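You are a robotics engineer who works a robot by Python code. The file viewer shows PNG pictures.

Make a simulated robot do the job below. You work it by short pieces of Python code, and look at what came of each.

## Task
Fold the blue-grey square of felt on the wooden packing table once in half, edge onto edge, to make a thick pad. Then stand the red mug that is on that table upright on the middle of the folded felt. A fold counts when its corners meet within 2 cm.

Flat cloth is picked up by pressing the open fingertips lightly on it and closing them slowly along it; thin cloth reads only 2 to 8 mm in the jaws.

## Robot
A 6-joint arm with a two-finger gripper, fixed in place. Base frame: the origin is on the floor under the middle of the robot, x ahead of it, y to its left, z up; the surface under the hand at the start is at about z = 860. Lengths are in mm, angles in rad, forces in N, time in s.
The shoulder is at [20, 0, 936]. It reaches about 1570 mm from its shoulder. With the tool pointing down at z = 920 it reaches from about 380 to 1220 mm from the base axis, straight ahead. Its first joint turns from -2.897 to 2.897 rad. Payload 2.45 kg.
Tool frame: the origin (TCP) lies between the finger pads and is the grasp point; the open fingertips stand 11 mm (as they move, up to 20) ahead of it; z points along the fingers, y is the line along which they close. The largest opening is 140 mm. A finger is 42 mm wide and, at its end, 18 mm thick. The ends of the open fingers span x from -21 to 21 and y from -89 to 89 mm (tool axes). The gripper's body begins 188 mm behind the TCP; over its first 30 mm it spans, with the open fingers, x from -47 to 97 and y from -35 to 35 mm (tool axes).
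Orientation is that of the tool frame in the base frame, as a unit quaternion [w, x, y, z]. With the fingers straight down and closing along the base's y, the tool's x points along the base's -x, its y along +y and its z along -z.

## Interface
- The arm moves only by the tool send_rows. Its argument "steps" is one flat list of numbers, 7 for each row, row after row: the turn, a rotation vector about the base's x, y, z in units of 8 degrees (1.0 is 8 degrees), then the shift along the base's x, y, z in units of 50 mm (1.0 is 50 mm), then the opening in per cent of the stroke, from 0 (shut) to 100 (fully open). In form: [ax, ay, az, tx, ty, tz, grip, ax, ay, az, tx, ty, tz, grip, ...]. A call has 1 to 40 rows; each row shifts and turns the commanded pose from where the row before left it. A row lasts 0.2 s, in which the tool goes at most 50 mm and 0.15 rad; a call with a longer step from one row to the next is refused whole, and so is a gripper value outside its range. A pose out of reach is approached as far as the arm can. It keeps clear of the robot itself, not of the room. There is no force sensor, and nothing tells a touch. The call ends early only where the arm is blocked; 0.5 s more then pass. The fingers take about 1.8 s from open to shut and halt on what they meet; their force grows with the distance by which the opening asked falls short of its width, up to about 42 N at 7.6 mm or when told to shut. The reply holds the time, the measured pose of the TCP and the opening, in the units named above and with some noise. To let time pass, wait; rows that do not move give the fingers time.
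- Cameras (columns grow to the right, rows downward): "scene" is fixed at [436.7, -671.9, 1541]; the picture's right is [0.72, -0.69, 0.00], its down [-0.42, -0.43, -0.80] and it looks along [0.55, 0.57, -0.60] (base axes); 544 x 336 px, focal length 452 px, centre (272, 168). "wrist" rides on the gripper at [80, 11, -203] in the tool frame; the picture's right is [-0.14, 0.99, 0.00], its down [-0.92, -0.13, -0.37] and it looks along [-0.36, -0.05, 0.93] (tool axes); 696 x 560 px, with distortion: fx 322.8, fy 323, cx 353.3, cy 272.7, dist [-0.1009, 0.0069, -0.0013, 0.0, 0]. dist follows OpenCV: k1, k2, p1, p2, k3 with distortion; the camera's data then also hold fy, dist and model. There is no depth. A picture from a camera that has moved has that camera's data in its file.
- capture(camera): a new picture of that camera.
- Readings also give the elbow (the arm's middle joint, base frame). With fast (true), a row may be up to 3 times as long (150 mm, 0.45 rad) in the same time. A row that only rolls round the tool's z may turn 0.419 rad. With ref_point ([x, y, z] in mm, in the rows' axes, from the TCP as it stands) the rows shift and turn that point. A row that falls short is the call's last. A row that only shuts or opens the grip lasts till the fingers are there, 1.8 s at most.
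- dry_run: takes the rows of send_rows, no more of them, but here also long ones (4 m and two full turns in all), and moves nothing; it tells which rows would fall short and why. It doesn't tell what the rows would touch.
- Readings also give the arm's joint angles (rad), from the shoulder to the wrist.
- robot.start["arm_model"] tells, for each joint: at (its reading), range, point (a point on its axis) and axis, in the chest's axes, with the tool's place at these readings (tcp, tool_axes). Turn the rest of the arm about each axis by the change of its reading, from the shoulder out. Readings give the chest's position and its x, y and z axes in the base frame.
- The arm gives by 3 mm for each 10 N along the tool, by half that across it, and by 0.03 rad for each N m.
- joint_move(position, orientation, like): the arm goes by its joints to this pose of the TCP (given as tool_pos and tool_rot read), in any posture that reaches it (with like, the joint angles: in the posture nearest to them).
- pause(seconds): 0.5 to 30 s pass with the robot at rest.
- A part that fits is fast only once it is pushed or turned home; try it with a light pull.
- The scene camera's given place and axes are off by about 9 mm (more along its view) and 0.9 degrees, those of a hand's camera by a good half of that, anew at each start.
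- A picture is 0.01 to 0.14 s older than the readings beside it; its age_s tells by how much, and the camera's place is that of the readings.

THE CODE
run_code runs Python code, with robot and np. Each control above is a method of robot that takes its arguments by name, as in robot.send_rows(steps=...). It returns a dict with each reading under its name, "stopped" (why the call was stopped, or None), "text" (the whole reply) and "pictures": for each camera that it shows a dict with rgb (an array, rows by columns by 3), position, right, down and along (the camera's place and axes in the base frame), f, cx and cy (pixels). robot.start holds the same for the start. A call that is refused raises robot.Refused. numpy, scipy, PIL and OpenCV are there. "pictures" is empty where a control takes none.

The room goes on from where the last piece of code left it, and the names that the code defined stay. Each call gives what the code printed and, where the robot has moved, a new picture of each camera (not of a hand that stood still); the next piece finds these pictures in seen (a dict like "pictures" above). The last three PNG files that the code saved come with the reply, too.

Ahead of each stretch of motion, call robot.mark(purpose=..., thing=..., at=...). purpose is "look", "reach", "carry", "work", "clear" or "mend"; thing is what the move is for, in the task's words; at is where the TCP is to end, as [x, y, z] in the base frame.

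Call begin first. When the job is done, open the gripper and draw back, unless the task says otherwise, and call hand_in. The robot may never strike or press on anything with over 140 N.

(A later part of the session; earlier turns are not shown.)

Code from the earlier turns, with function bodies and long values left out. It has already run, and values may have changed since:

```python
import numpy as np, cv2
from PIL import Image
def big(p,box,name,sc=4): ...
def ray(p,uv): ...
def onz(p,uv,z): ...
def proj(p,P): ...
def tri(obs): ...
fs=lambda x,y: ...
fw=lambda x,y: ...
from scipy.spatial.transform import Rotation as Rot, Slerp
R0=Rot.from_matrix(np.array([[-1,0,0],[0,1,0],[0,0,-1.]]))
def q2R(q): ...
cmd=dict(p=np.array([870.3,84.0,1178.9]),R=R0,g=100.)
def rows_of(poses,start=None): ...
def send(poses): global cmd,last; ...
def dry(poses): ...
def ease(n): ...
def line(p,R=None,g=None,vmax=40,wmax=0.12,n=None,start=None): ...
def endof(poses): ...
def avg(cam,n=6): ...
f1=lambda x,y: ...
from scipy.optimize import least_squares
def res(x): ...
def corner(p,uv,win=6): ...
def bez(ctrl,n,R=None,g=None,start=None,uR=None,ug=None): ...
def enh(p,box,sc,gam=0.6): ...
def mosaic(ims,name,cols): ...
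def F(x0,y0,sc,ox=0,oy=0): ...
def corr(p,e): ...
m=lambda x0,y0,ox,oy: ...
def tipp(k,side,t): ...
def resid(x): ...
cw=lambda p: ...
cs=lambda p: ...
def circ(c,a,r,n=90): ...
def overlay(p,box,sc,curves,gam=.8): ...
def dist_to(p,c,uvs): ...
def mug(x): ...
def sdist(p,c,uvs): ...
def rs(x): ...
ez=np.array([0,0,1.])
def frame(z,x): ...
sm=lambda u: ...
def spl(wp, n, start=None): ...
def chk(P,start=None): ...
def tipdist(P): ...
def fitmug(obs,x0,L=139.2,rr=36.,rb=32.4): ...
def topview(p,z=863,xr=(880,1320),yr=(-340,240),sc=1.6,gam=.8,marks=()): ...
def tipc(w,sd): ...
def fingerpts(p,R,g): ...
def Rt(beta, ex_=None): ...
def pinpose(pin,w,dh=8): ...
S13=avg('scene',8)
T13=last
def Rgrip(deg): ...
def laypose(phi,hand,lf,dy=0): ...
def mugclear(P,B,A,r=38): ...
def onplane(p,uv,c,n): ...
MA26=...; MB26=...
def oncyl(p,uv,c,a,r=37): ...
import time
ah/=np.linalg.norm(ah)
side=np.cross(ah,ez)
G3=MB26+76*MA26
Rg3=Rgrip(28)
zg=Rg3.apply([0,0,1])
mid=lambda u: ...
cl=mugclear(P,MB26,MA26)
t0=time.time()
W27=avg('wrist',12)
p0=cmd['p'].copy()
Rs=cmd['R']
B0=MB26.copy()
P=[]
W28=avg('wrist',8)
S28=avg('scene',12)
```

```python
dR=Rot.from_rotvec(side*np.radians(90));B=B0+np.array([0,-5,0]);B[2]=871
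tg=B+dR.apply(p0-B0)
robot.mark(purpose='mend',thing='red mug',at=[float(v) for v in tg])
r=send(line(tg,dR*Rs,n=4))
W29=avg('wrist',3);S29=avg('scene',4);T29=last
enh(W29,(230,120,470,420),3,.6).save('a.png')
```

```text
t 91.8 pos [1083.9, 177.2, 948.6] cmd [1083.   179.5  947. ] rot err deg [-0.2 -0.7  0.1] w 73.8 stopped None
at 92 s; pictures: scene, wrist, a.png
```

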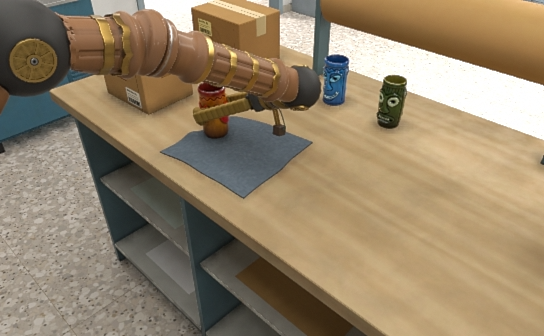

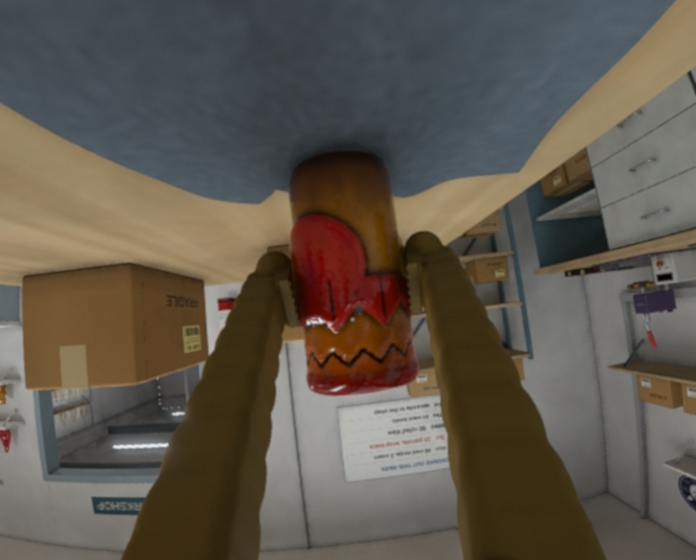

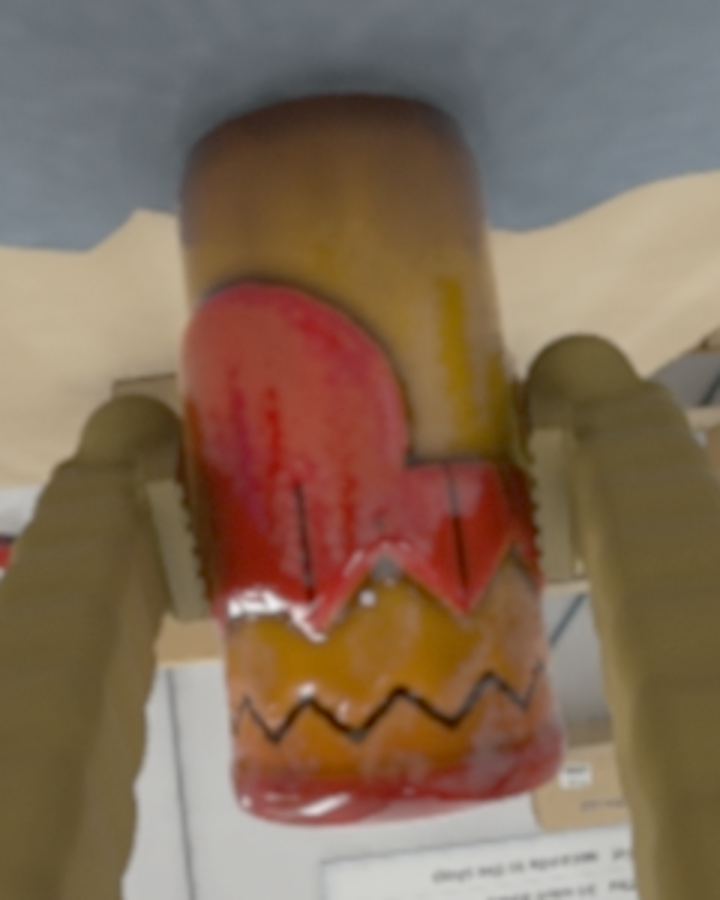

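```python
ex=np.array([1.,0,0]);ey=np.array([0,1.,0])
robot.mark(purpose='mend',thing='red mug',at=[1112,176,1050])
r=send([(cmd['p'],cmd['R'],58),(cmd['p'],cmd['R'],94)])
S30=avg('scene',6);W30=avg('wrist',3)
mosaic([enh(S29,(165,65,265,165),6,.8),enh(S30,(165,65,265,165),6,.8)],'b.png',2)
```

```text
t 93.6 pos [1084.0, 177.9, 946.4] cmd [1083.   179.5  947. ] rot err deg [-0.2 -0.1 -0.2] w 131.9 stopped None
at 94 s; pictures: scene, wrist, b.png
```

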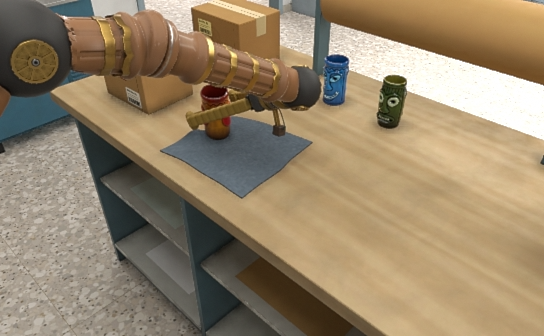

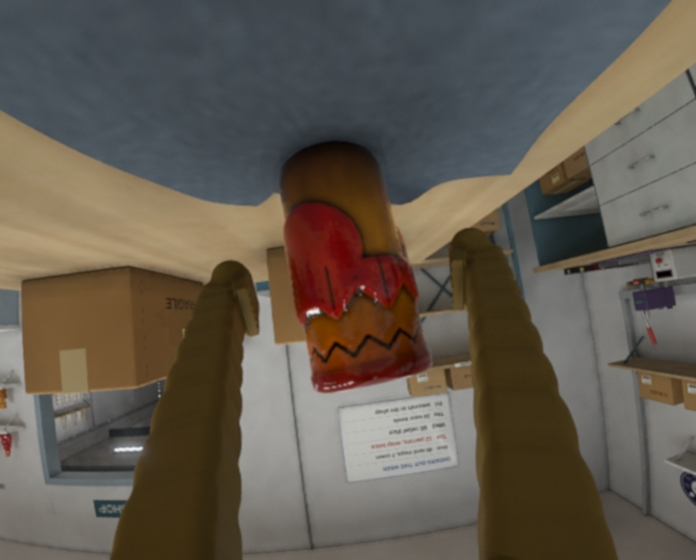

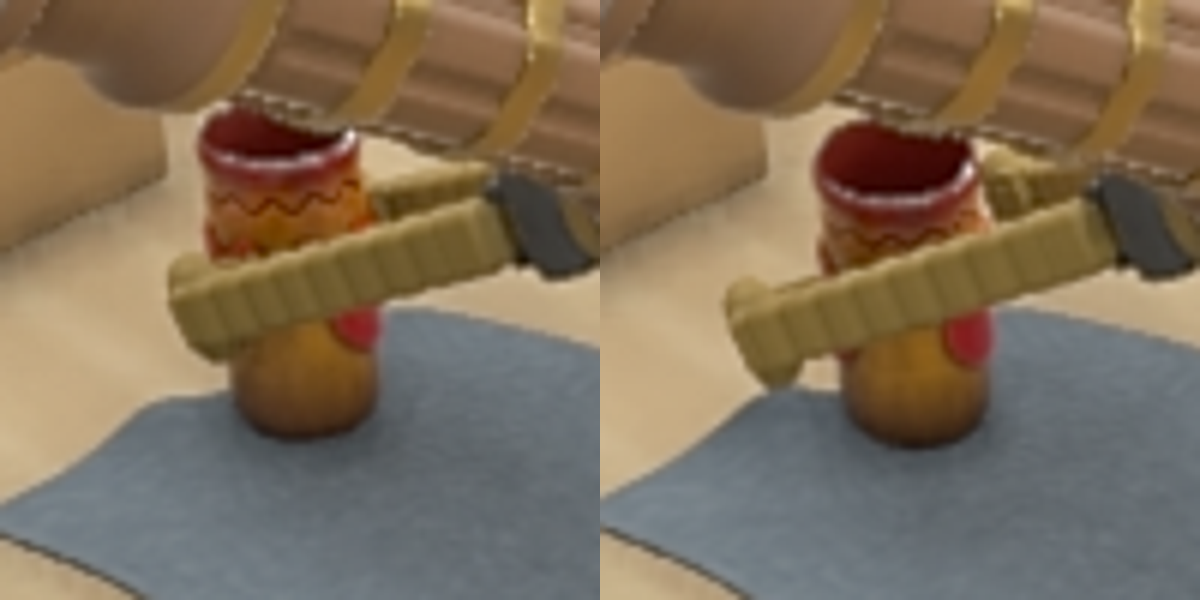

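```python
mid=lambda u:Slerp([0,1],Rot.concatenate([cmd['R'],R0]))(u)
look=np.array([1130,132,1045.])
P=spl([(0.27,cmd['p']+[-4,-25,85],mid(0.08),94),(0.55,np.array([1095,140,1066.]),mid(0.55),80),(1,look,R0,70)],26)
chk(P);cl=mugclear(P,np.array([1088,177,869.]),np.array([-.1,-.1,.99]));print(cl);assert cl.min()>4
robot.mark(purpose='look',thing='red mug',at=[float(v) for v in look])
r=send(P)
def avgf(cam,n):
    ps=[robot.capture(camera=cam)['pictures'][cam] for i in range(n)]
    p=dict(ps[0]);p['f32']=np.mean([q['rgb'] for q in ps],0);p['rgb']=p['f32'].round().astype(np.uint8)
    for k in ('position','right','down','along'): p[k]=np.mean([q[k] for q in ps],0)
    return p
W31=avgf('wrist',24);S31=avg('scene',10);T31=last
def enhf(p,box,sc,gain,gam=.5):
    a=p['f32'][box[1]:box[3],box[0]:box[2]]/255*gain
    im=Image.fromarray((np.clip(a,0,1)**gam*255).astype(np.uint8));return im.resize((im.width*sc,im.height*sc),Image.BICUBIC)
enhf(W31,(290,80,450,240),6,2.5).save('a.png')
```

```text
rows 26 max mm 17.1 max rad 0.153
[13.  13.2 14.5 19.4 21.9 24.2 29.3 33.7 36.2 39.2 42.6 46.2 49.6 52.3
 51.  48.4 44.8 40.4 35.5 30.5 25.9 22.2 19.6 18.2 17.6 17.4]
Traceback (most recent call last):
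  File "code58", line 7, in <module>
    r=send(P)
  File "code3", line 18, in send
    r=robot.send_rows(steps=st); cmd=c; last=r
Refused: row 12 steps farther than a row can; nothing moved
at 94 s; pictures: scene, wrist
```

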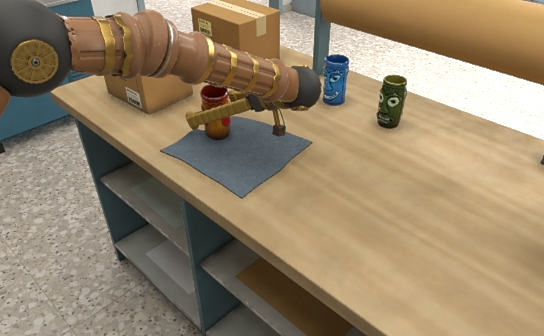

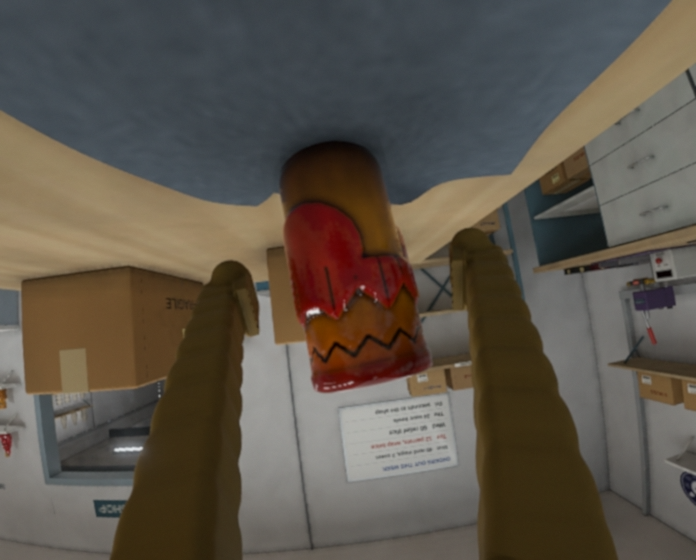

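```python
P=spl([(0.27,cmd['p']+[-4,-25,85],mid(0.08),94),(0.55,np.array([1095,140,1066.]),mid(0.55),80),(1,look,R0,70)],28)
chk(P)
robot.mark(purpose='look',thing='red mug',at=[float(v) for v in look])
r=send(P)
def avgf(cam,n):
    ps=[robot.capture(camera=cam)['pictures'][cam] for i in range(n)]
    p=dict(ps[0]);p['f32']=np.mean([q['rgb'] for q in ps],0);p['rgb']=p['f32'].round().astype(np.uint8)
    for k in ('position','right','down','along'): p[k]=np.mean([q[k] for q in ps],0)
    return p
W31=avgf('wrist',24);S31=avg('scene',10);T31=last
def enhf(p,box,sc,gain,gam=.5):
    a=p['f32'][box[1]:box[3],box[0]:box[2]]/255*gain
    im=Image.fromarray((np.clip(a,0,1)**gam*255).astype(np.uint8));return im.resize((im.width*sc,im.height*sc),Image.BICUBIC)
enhf(W31,(290,80,450,240),6,2.5).save('a.png')
```

```text
rows 28 max mm 16.0 max rad 0.142
t 99.8 pos [1131.2, 131.3, 1044.4] cmd [1130.  132. 1045.] rot err deg [0.  0.1 0.2] w 98.4 stopped None
at 100 s; pictures: scene, wrist, a.png
```

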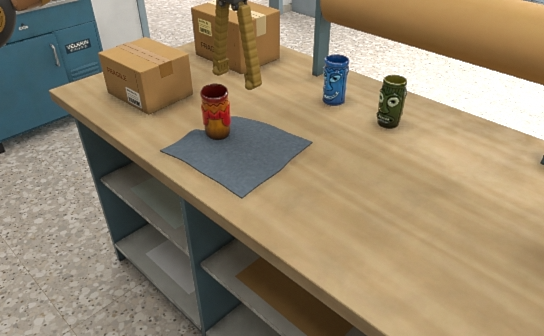

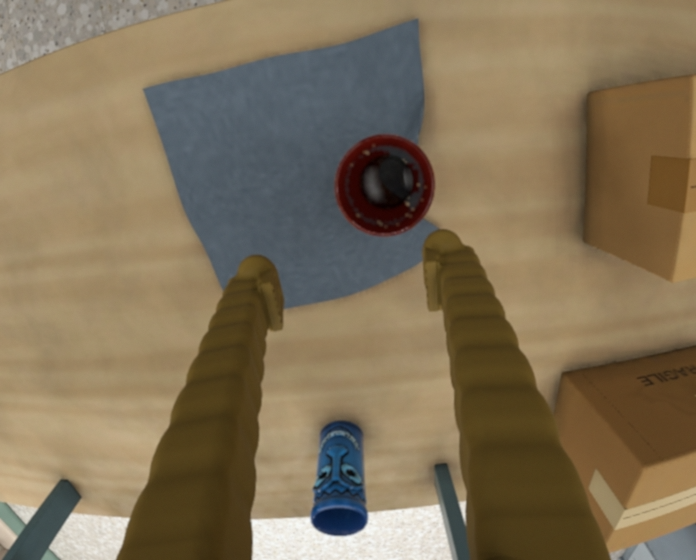

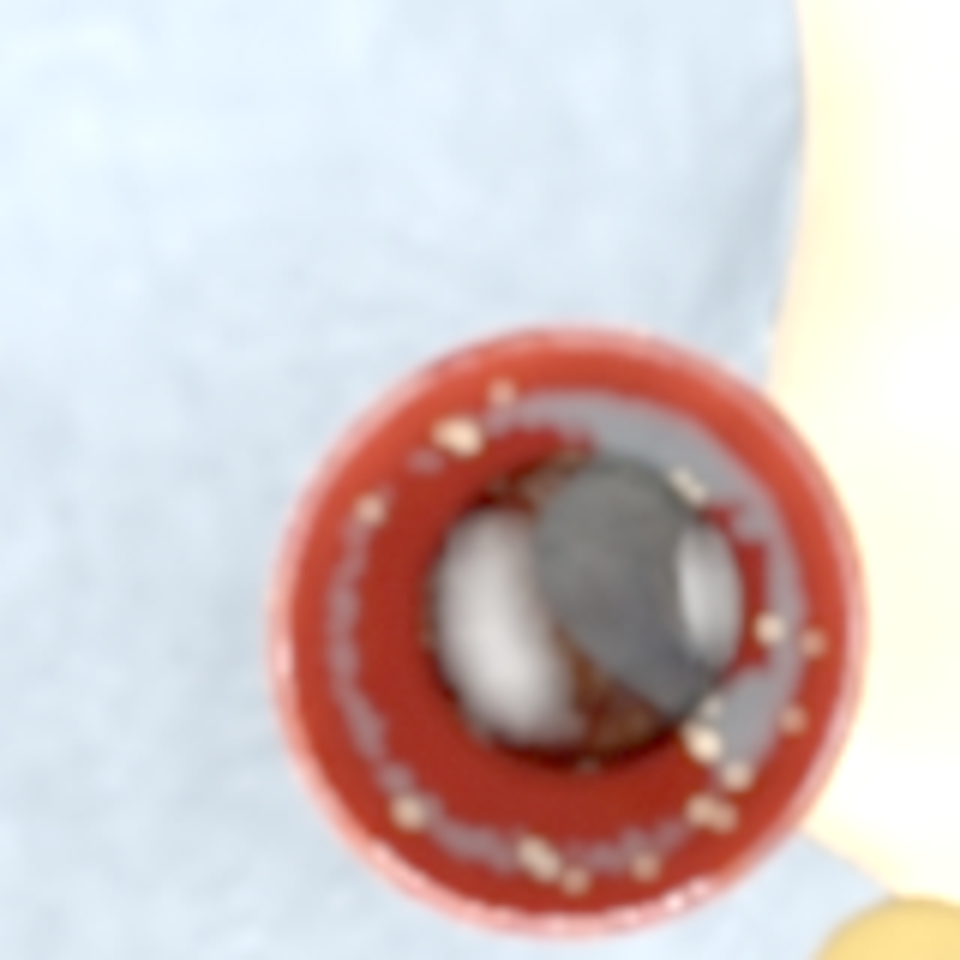

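```python
w31=F(290,80,6);C31,CS31=cw(W31),cs(S31)
enh(S31,(180,70,260,150),12,.8).save('b.png')
s31=F(180,70,12)
rimp=[w31(*v) for v in [(266,630),(350,425),(565,320),(780,410),(872,630),(790,845),(570,943),(350,855)]]
def res(x): return [np.linalg.norm(onz(C31,uv,x[2])[:2]-x[:2])-36 for uv in rimp]
o=least_squares(res,[1075,165,1008]);print('rim',o.x,np.array(o.fun))
for z in (875,885,895): print(z,'bottom centre',onz(C31,w31(585,608),z),'crest',onz(C31,w31(605,520),z),onz(C31,w31(670,670),z),'dia',np.linalg.norm(onz(C31,w31(425,610),z)-onz(C31,w31(745,600),z)))
enhf(W31,(350,145,425,220),12,3.5,.7).save('a.png')
```

```text
rim [1081.1  163.3 1007.6] [-0.1 -0.   0.5 -0.4 -0.2  0.3 -0.1  0. ]
875 bottom centre [1090.7  178.1  875. ] crest [1075.6  183.3  875. ] [1103.9  192.7  875. ] dia 58.99409124476382
885 bottom centre [1089.6  177.2  885. ] crest [1074.9  182.2  885. ] [1102.5  191.3  885. ] dia 57.380239015919095
895 bottom centre [1088.6  176.2  895. ] crest [1074.3  181.1  895. ] [1101.1  190.   895. ] dia 55.766386787074396
at 100 s; pictures: b.png, a.png
```

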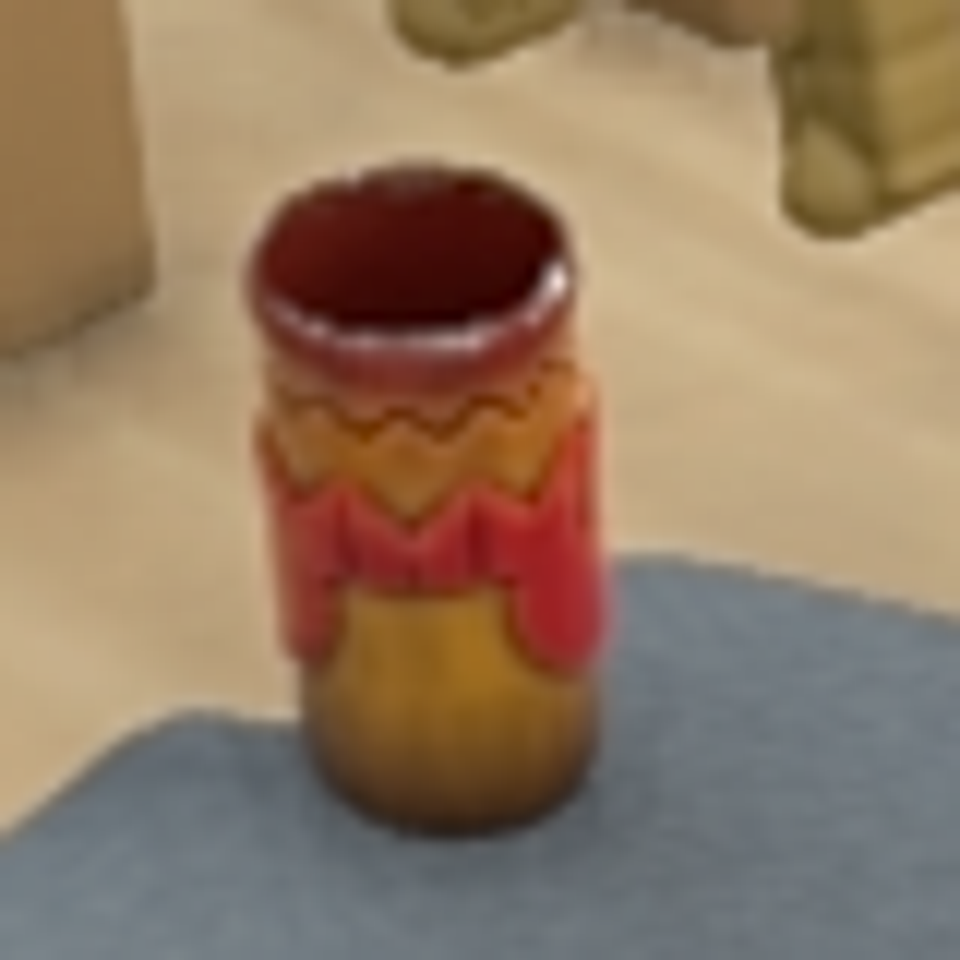

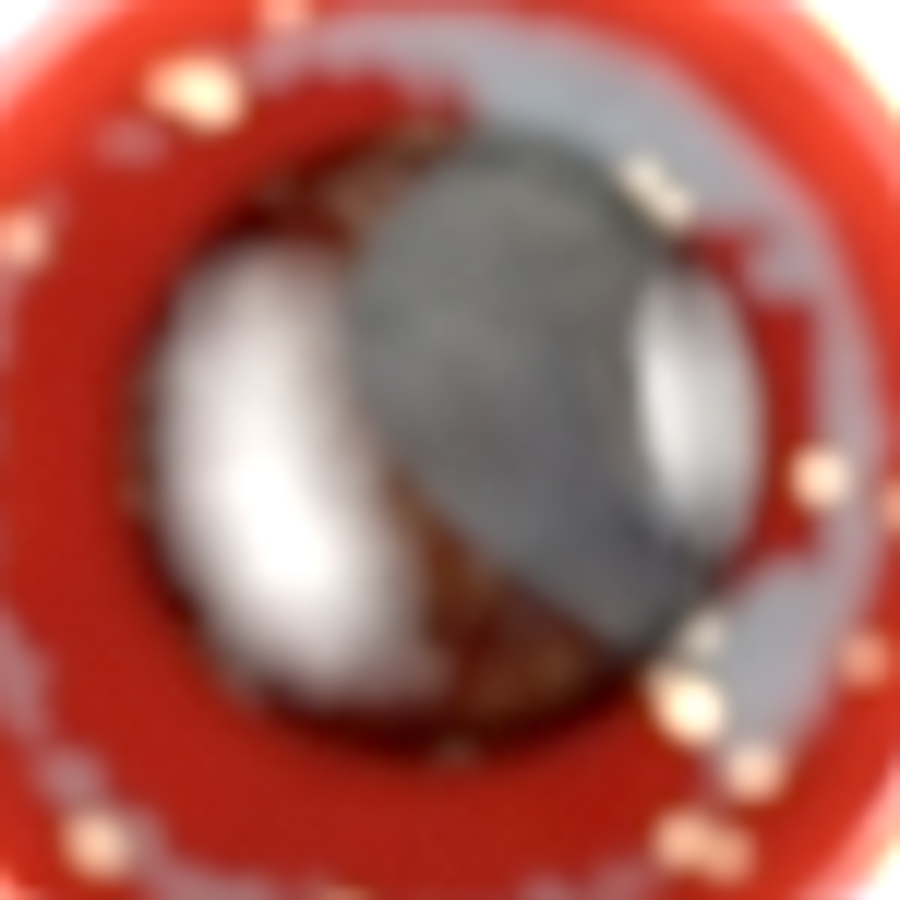

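```python
# where the fingers' top ends sit (tool frame)
def intool(p,uv,T):
    R=q2R(T['tool_rot']);X=onplane(p,uv,np.array(T['tool_pos']),R.apply([1,0,0]));return R.inv().apply(X-np.array(T['tool_pos']))
s13=F(170,70,6)
print([intool(cs(S13),s13(*v),T13) for v in [(585,150),(570,300),(555,440),(440,120),(428,280)]])
A=np.array([-0.070,-0.110,0.991]);A/=np.linalg.norm(A)
yw=np.radians(20);Rin=frame(-A,-np.array([np.cos(yw),np.sin(yw),0]));ty=Rin.apply([0,1,0])
RIM=np.array([1081.1,163.3,1007.6]);BASE=RIM-139*A;print(BASE)
WI=56
def inpose(h,offy=0,offx=0,w=WI):   # lowest point of the inner finger h above the base, along the axis
    T=BASE+(h+9)*A+offy*ty+offx*Rin.apply([-1,0,0])
    return (T-Rin.apply(tipc(w,1)),Rin,w/1.4)
a1=inpose(158);a2=inpose(128)
P=spl([(0.7,a1[0],Rin,a1[2]),(1,a2[0],Rin,a2[2])],13);chk(P)
print([round(float(fingerpts(*q)[:,2].min()-9),0) for q in P])
robot.mark(purpose='mend',thing='felt',at=[float(v) for v in inpose(12,8)[0]])
P=spl([(1,a1[0],Rin,a1[2])],9)
r=send(P)
W32=avg('wrist',4);S32=avg('scene',8)
enh(S32,(170,40,270,150),9,.8).save('b.png');enh(W32,(300,150,520,370),4,.6).save('a.png')
```

```text
[array([  -0. ,  -38.8, -173.9]), array([  -0. ,  -40.1, -103.1]), array([ -0. , -41. , -30.9]), array([   0. ,   34. , -152.7]), array([ -0. ,  33.9, -73.8])]
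[1090.8  178.6  869.8]
rows 13 max mm 10.5 max rad 0.061
[1028.0, 1027.0, 1026.0, 1024.0, 1023.0, 1022.0, 1021.0, 1020.0, 1019.0, 1015.0, 1005.0, 994.0, 989.0]
t 102.7 pos [1092.6, 121.9, 1042.0] cmd [1091.4  123.5 1042.6] rot err deg [-0.1  0.2 -0.1] w 60.4 stopped None
at 103 s; pictures: scene, wrist, b.png, a.png
```

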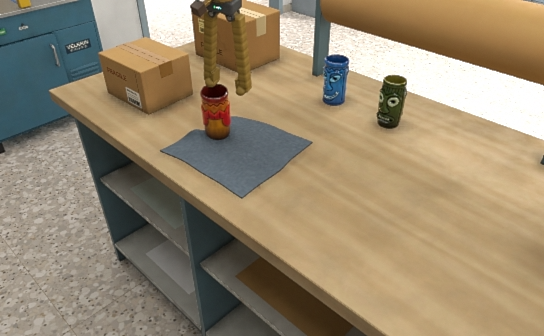

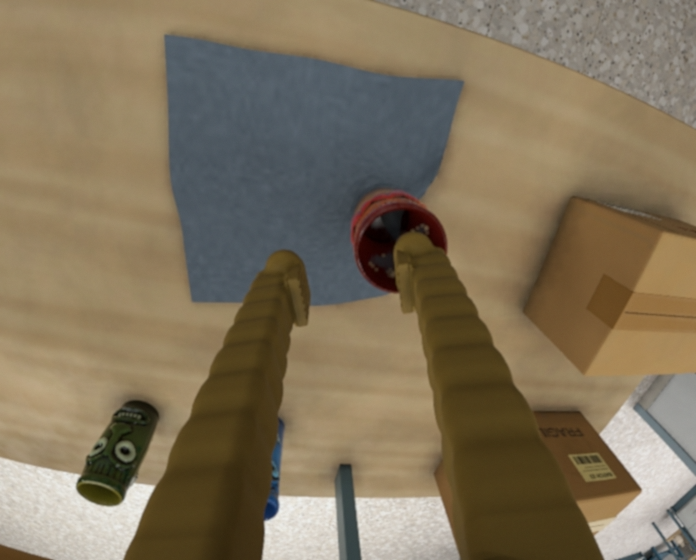

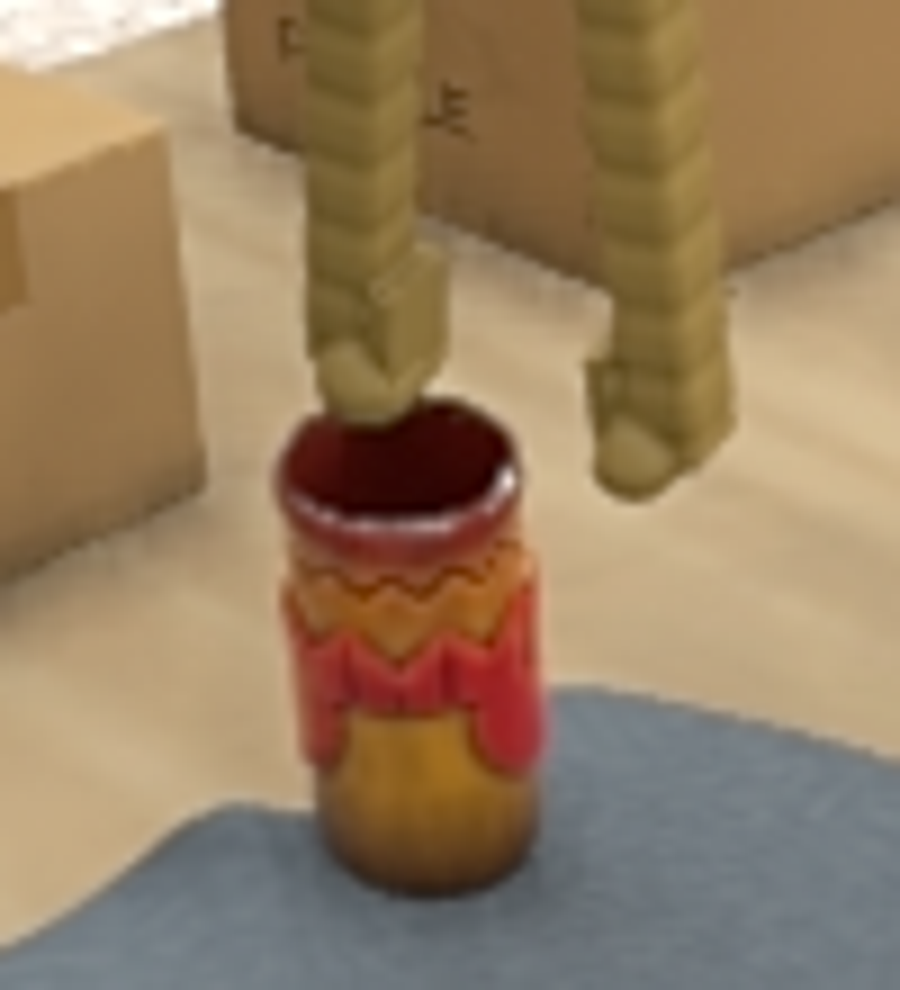

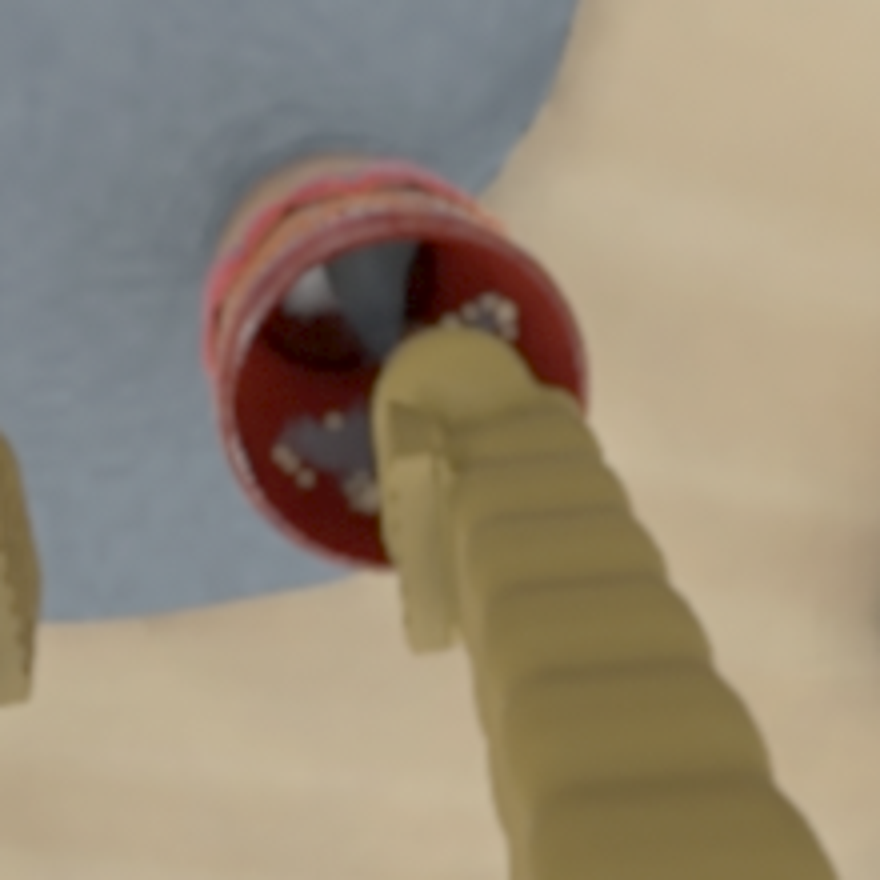

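```python
q=inpose(128,offy=-3)
r=send(line(q[0],q[1],n=4))
W33=avg('wrist',3)
enh(W33,(300,150,520,370),4,.6).save('a.png')
```

```text
t 104.0 pos [1096.0, 122.4, 1013.0] cmd [1094.5  124.  1012.6] rot err deg [-0.1  0.2 -0. ] w 56.4 stopped None
at 104 s; pictures: scene, wrist, a.png
```

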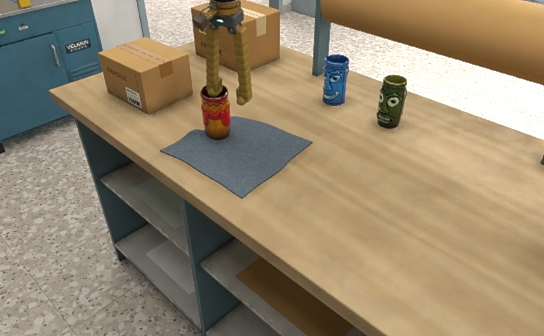

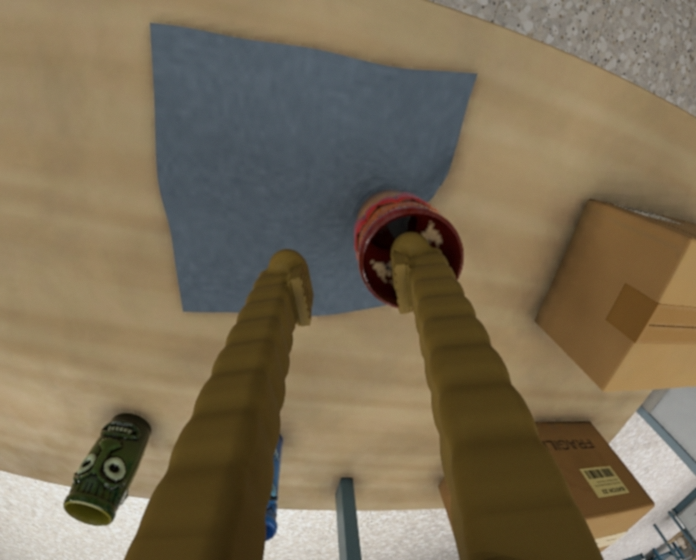

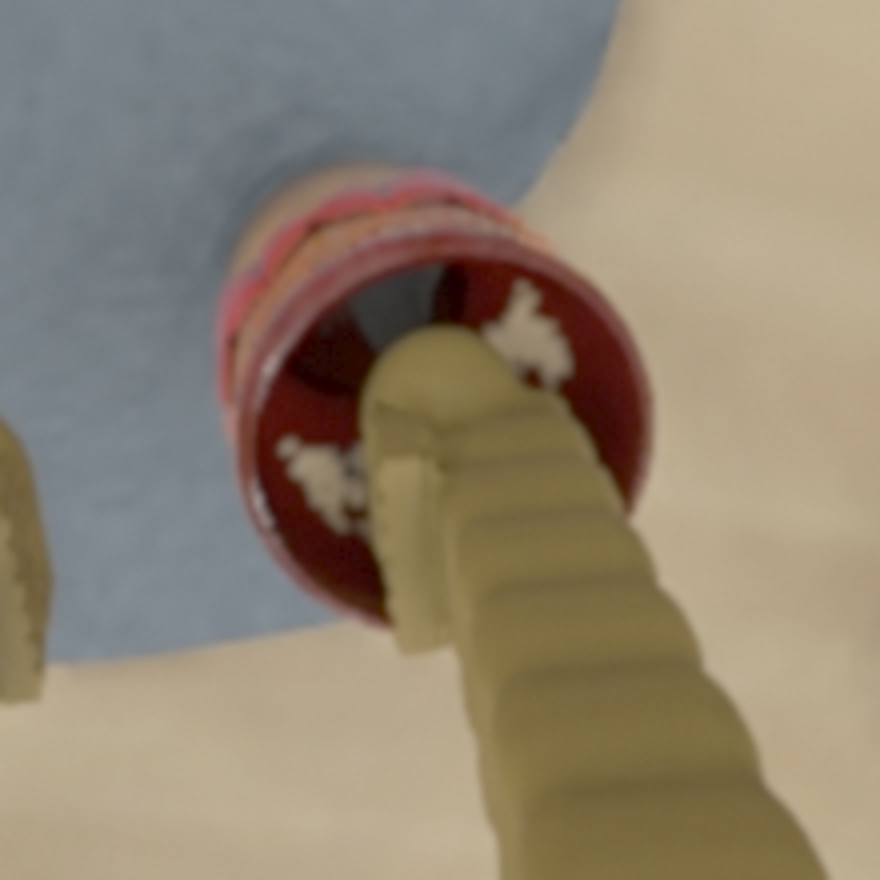

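```python
def give(r): return float((np.array(r['tool_pos'])-cmd['p'])@(-cmd['R'].apply([0,0,1])))
for h,oy in ((102,-2),(76,-1),(52,1),(38,3),(28,4)):
    q=inpose(h,offy=oy,offx=-1)
    r=send(line(q[0],q[1],n=3));print('h',h,'give',round(give(r),1))
    if give(r)>2.5: break
W34=avg('wrist',3);S34=avg('scene',8)
enh(S34,(170,50,290,170),8,.8).save('b.png')
```

```text
t 104.9 pos [1095.4, 128.0, 986.5] cmd [1095.   127.4  986.8] rot err deg [-0.1  0.2 -0. ] w 56.4 stopped None
h 102 give -0.4
t 106.1 pos [1097.9, 130.9, 960.2] cmd [1096.5  131.2  961.1] rot err deg [-0.1  0.2 -0. ] w 56.4 stopped None
h 76 give -0.9
t 107.1 pos [1097.9, 134.4, 937.0] cmd [1097.5  135.8  937.4] rot err deg [-0.1  0.2 -0. ] w 56.4 stopped None
h 52 give -0.3
t 108.2 pos [1096.8, 139.4, 924.2] cmd [1097.8  139.2  923.7] rot err deg [-0.1  0.2 -0. ] w 56.4 stopped None
h 38 give 0.5
t 109.0 pos [1098.7, 142.2, 914.2] cmd [1098.2  141.2  913.9] rot err deg [-0.1  0.2 -0. ] w 56.4 stopped None
h 28 give 0.2
at 109 s; pictures: scene, wrist, b.png
```

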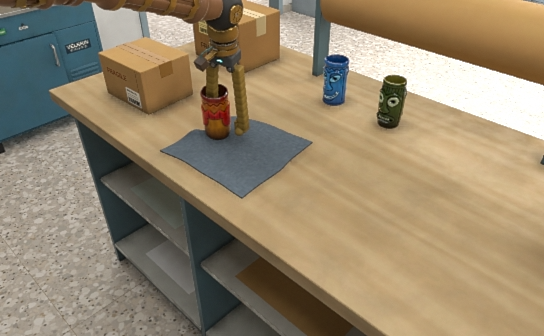

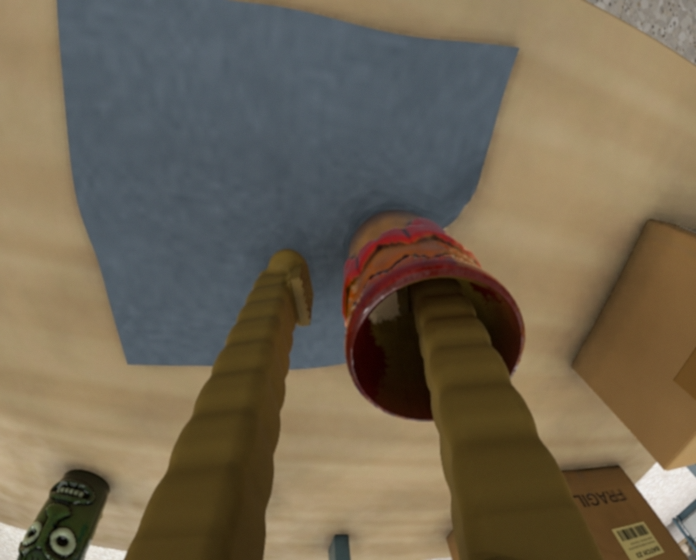

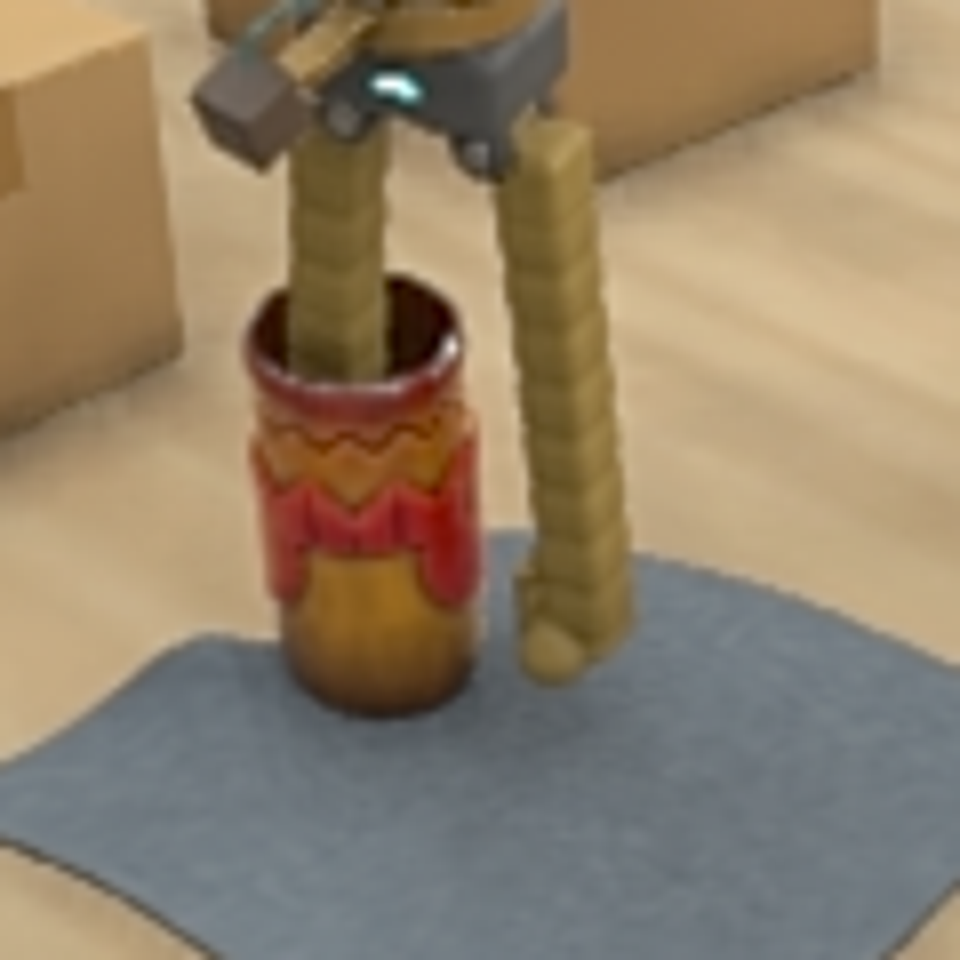

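```python
HS=[]
for h in (16,8,1,-5):
    q=inpose(h,offy=6,offx=-1)
    r=send(line(q[0],q[1],n=2));print('h',h,'give',round(give(r),1),'tip at',round(h+give(r),1))
    HS.append((avg('wrist',2),avg('scene',5)))
    if give(r)>9: break
mosaic([enh(S34,(185,75,265,155),6,.8)]+[enh(s_,(185,75,265,155),6,.8) for w_,s_ in HS],'b.png',3)
```

```text
t 110.0 pos [1098.9, 143.3, 901.7] cmd [1098.3  144.4  902.2] rot err deg [-0.1  0.2 -0. ] w 56.4 stopped None
h 16 give -0.4 tip at 15.6
t 110.8 pos [1099.0, 145.0, 894.4] cmd [1098.9  145.3  894.2] rot err deg [ 0.   0.2 -0. ] w 56.4 stopped None
h 8 give 0.2 tip at 8.2
t 111.5 pos [1098.9, 145.9, 892.0] cmd [1099.4  146.1  887.3] rot err deg [ 0.1  0.4 -0. ] w 56.4 stopped None
h 1 give 4.7 tip at 5.7
t 112.1 pos [1100.1, 145.2, 890.6] cmd [1099.8  146.7  881.3] rot err deg [ 1.   0.7 -0.1] w 56.8 stopped None
h -5 give 9.3 tip at 4.3
at 112 s; pictures: scene, wrist, b.png
```

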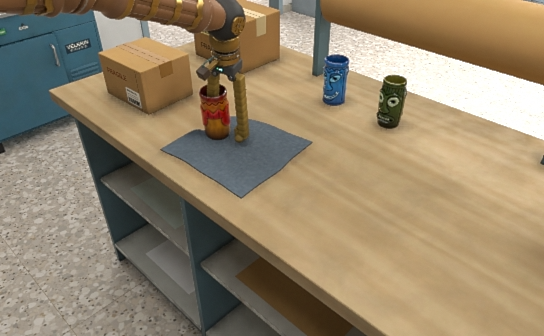

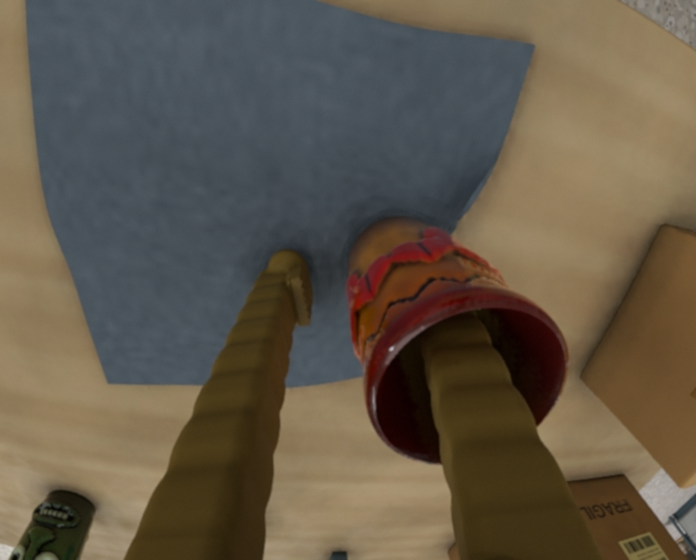

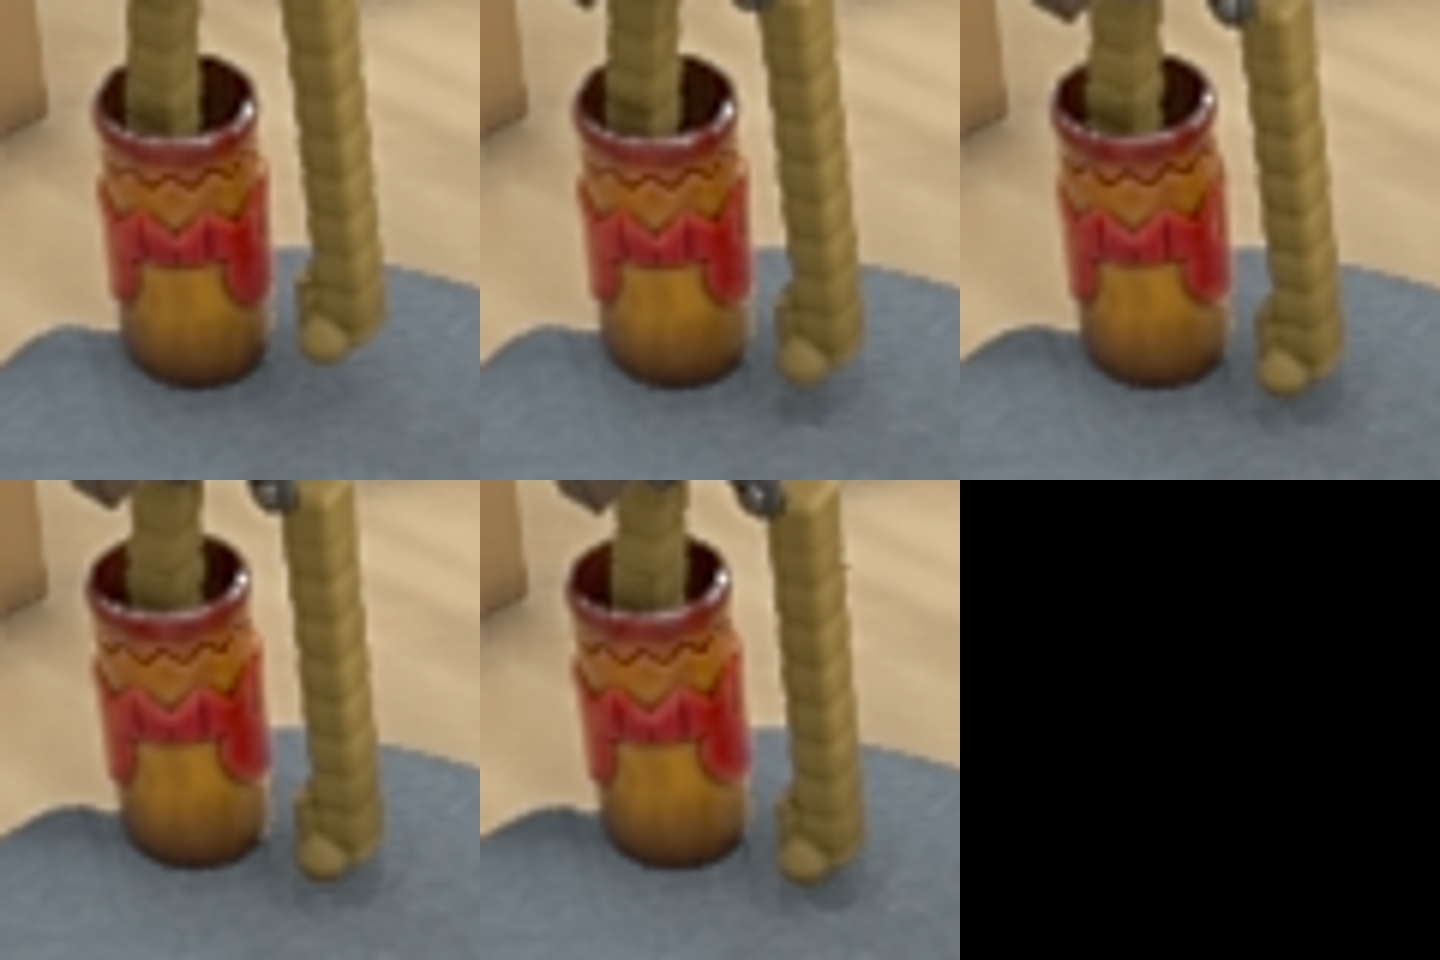

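```python
ex=np.array([np.cos(yw),np.sin(yw),0]);ey=np.array([-np.sin(yw),np.cos(yw),0])
def pinpose2(pin,w,dh,pitch=0):
    beta=np.degrees(np.arcsin(dh/(w+20)));R=Rot.from_rotvec(ey*np.radians(pitch))*Rt(beta)
    return (pin-R.apply(tipc(w,-1)),R,w/1.4)
pin=np.array([1089,176,0.])-67*ey;pin[2]=880
q1=pinpose2(pin,56,20,-3.5);pin[2]=862.5;q2=pinpose2(pin,56,22,-3)
P=spl([(0.55,q1[0],q1[1],q1[2]),(1,q2[0],q2[1],q2[2])],6)
robot.mark(purpose='mend',thing='felt',at=[float(v) for v in pinpose2(pin,91.2,22,-3)[0]])
r=send(P);W35=avg('wrist',3);S35=avg('scene',8)
P=[pinpose2(pin,w,22,-3) for w in np.arange(59.2,92,3.2)]
r=send(P);print('w asked',P[-1][2]*1.4);W36=avg('wrist',3);S36=avg('scene',8)
mosaic([topview(cw(W35),sc=1.4,yr=(-130,360),z=864),topview(cw(W36),sc=1.4,yr=(-130,360),z=864),topview(cs(S35),sc=1.4,yr=(-130,360),z=864),topview(cs(S36),sc=1.4,yr=(-130,360),z=864)],'a.png',2)
mosaic([enh(S35,(150,60,280,170),6,.8),enh(S36,(150,60,280,170),6,.8)],'b.png',2)
```

```text
t 113.6 pos [1100.6, 145.0, 892.6] cmd [1099.5  144.   883.4] rot err deg [-0.6 -0.2 -0.4] w 55.5 stopped None
t 116.0 pos [1094.4, 159.6, 890.8] cmd [1092.9  162.4  881.3] rot err deg [-0.9 -0.4 -0.2] w 88.6 stopped None
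w asked 91.20000000000003
at 116 s; pictures: scene, wrist, a.png, b.png
```

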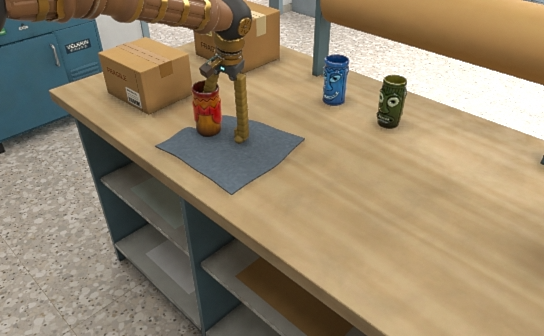

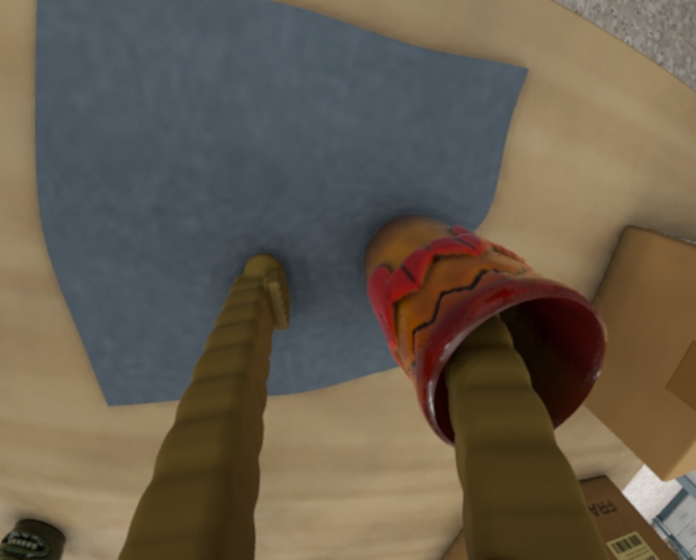

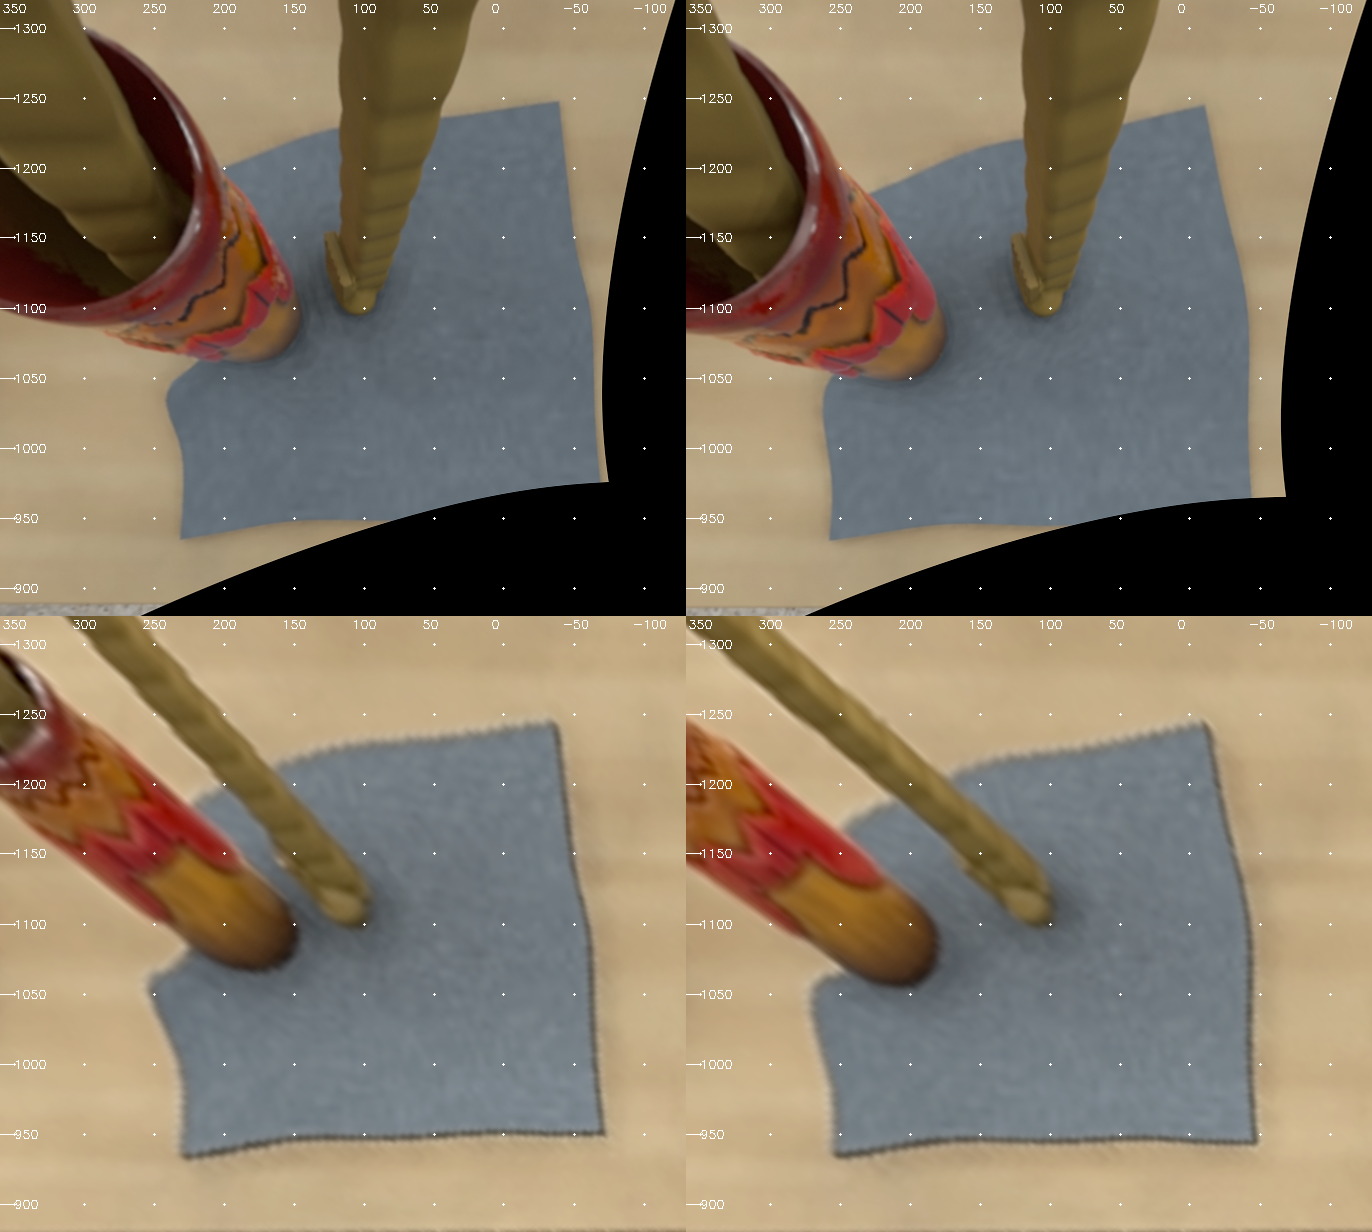

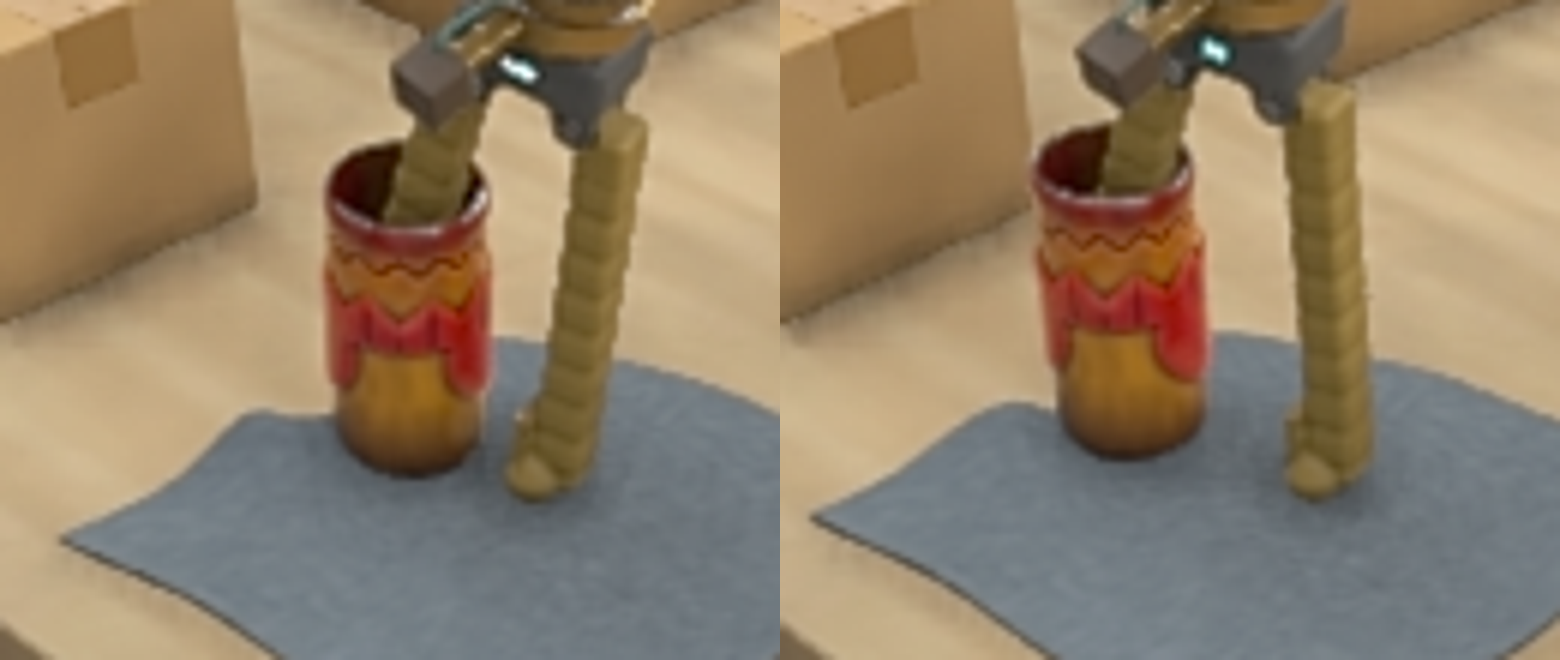

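```python
pin[2]=847.5
q=pinpose2(pin,91.2,25,-2)
P=line(q[0],q[1],n=3)+[pinpose2(pin,w,25,-2) for w in np.arange(95.2,116,4)]
chk(P)
robot.mark(purpose='mend',thing='felt',at=[float(v) for v in P[-1][0]])
r=send(P);print('w asked',P[-1][2]*1.4,'give',give(r));W37=avg('wrist',1);S37=avg('scene',2)
wnow=r['width']
pin[2]=870
q=pinpose2(pin,wnow-4,22,-2)
r=send(line(q[0],q[1],g=q[2],n=3)[:2]+[q]);W38=avg('wrist',3);S38=avg('scene',8)
mosaic([topview(cw(W36),sc=1.4,yr=(-130,360),z=864),topview(cw(W37),sc=1.4,yr=(-130,360),z=864),topview(cs(S36),sc=1.4,yr=(-130,360),z=864),topview(cs(S38),sc=1.4,yr=(-130,360),z=864)],'a.png',2)
mosaic([enh(S36,(150,60,280,170),5,.8),enh(S37,(150,60,280,170),5,.8),enh(S38,(150,60,280,170),5,.8)],'b.png',2)
```

```text
rows 9 max mm 6.8 max rad 0.016
t 118.2 pos [1093.3, 168.3, 889.0] cmd [1089.   174.3  865.4] rot err deg [-2.2 -1.1 -0.4] w 109.3 stopped None
w asked 115.2 give 24.455288241311482
t 119.4 pos [1089.9, 169.7, 889.8] cmd [1090.6  169.7  887.5] rot err deg [-0.7 -0.1 -0.1] w 105.1 stopped None
at 119 s; pictures: scene, wrist, a.png, b.png
```

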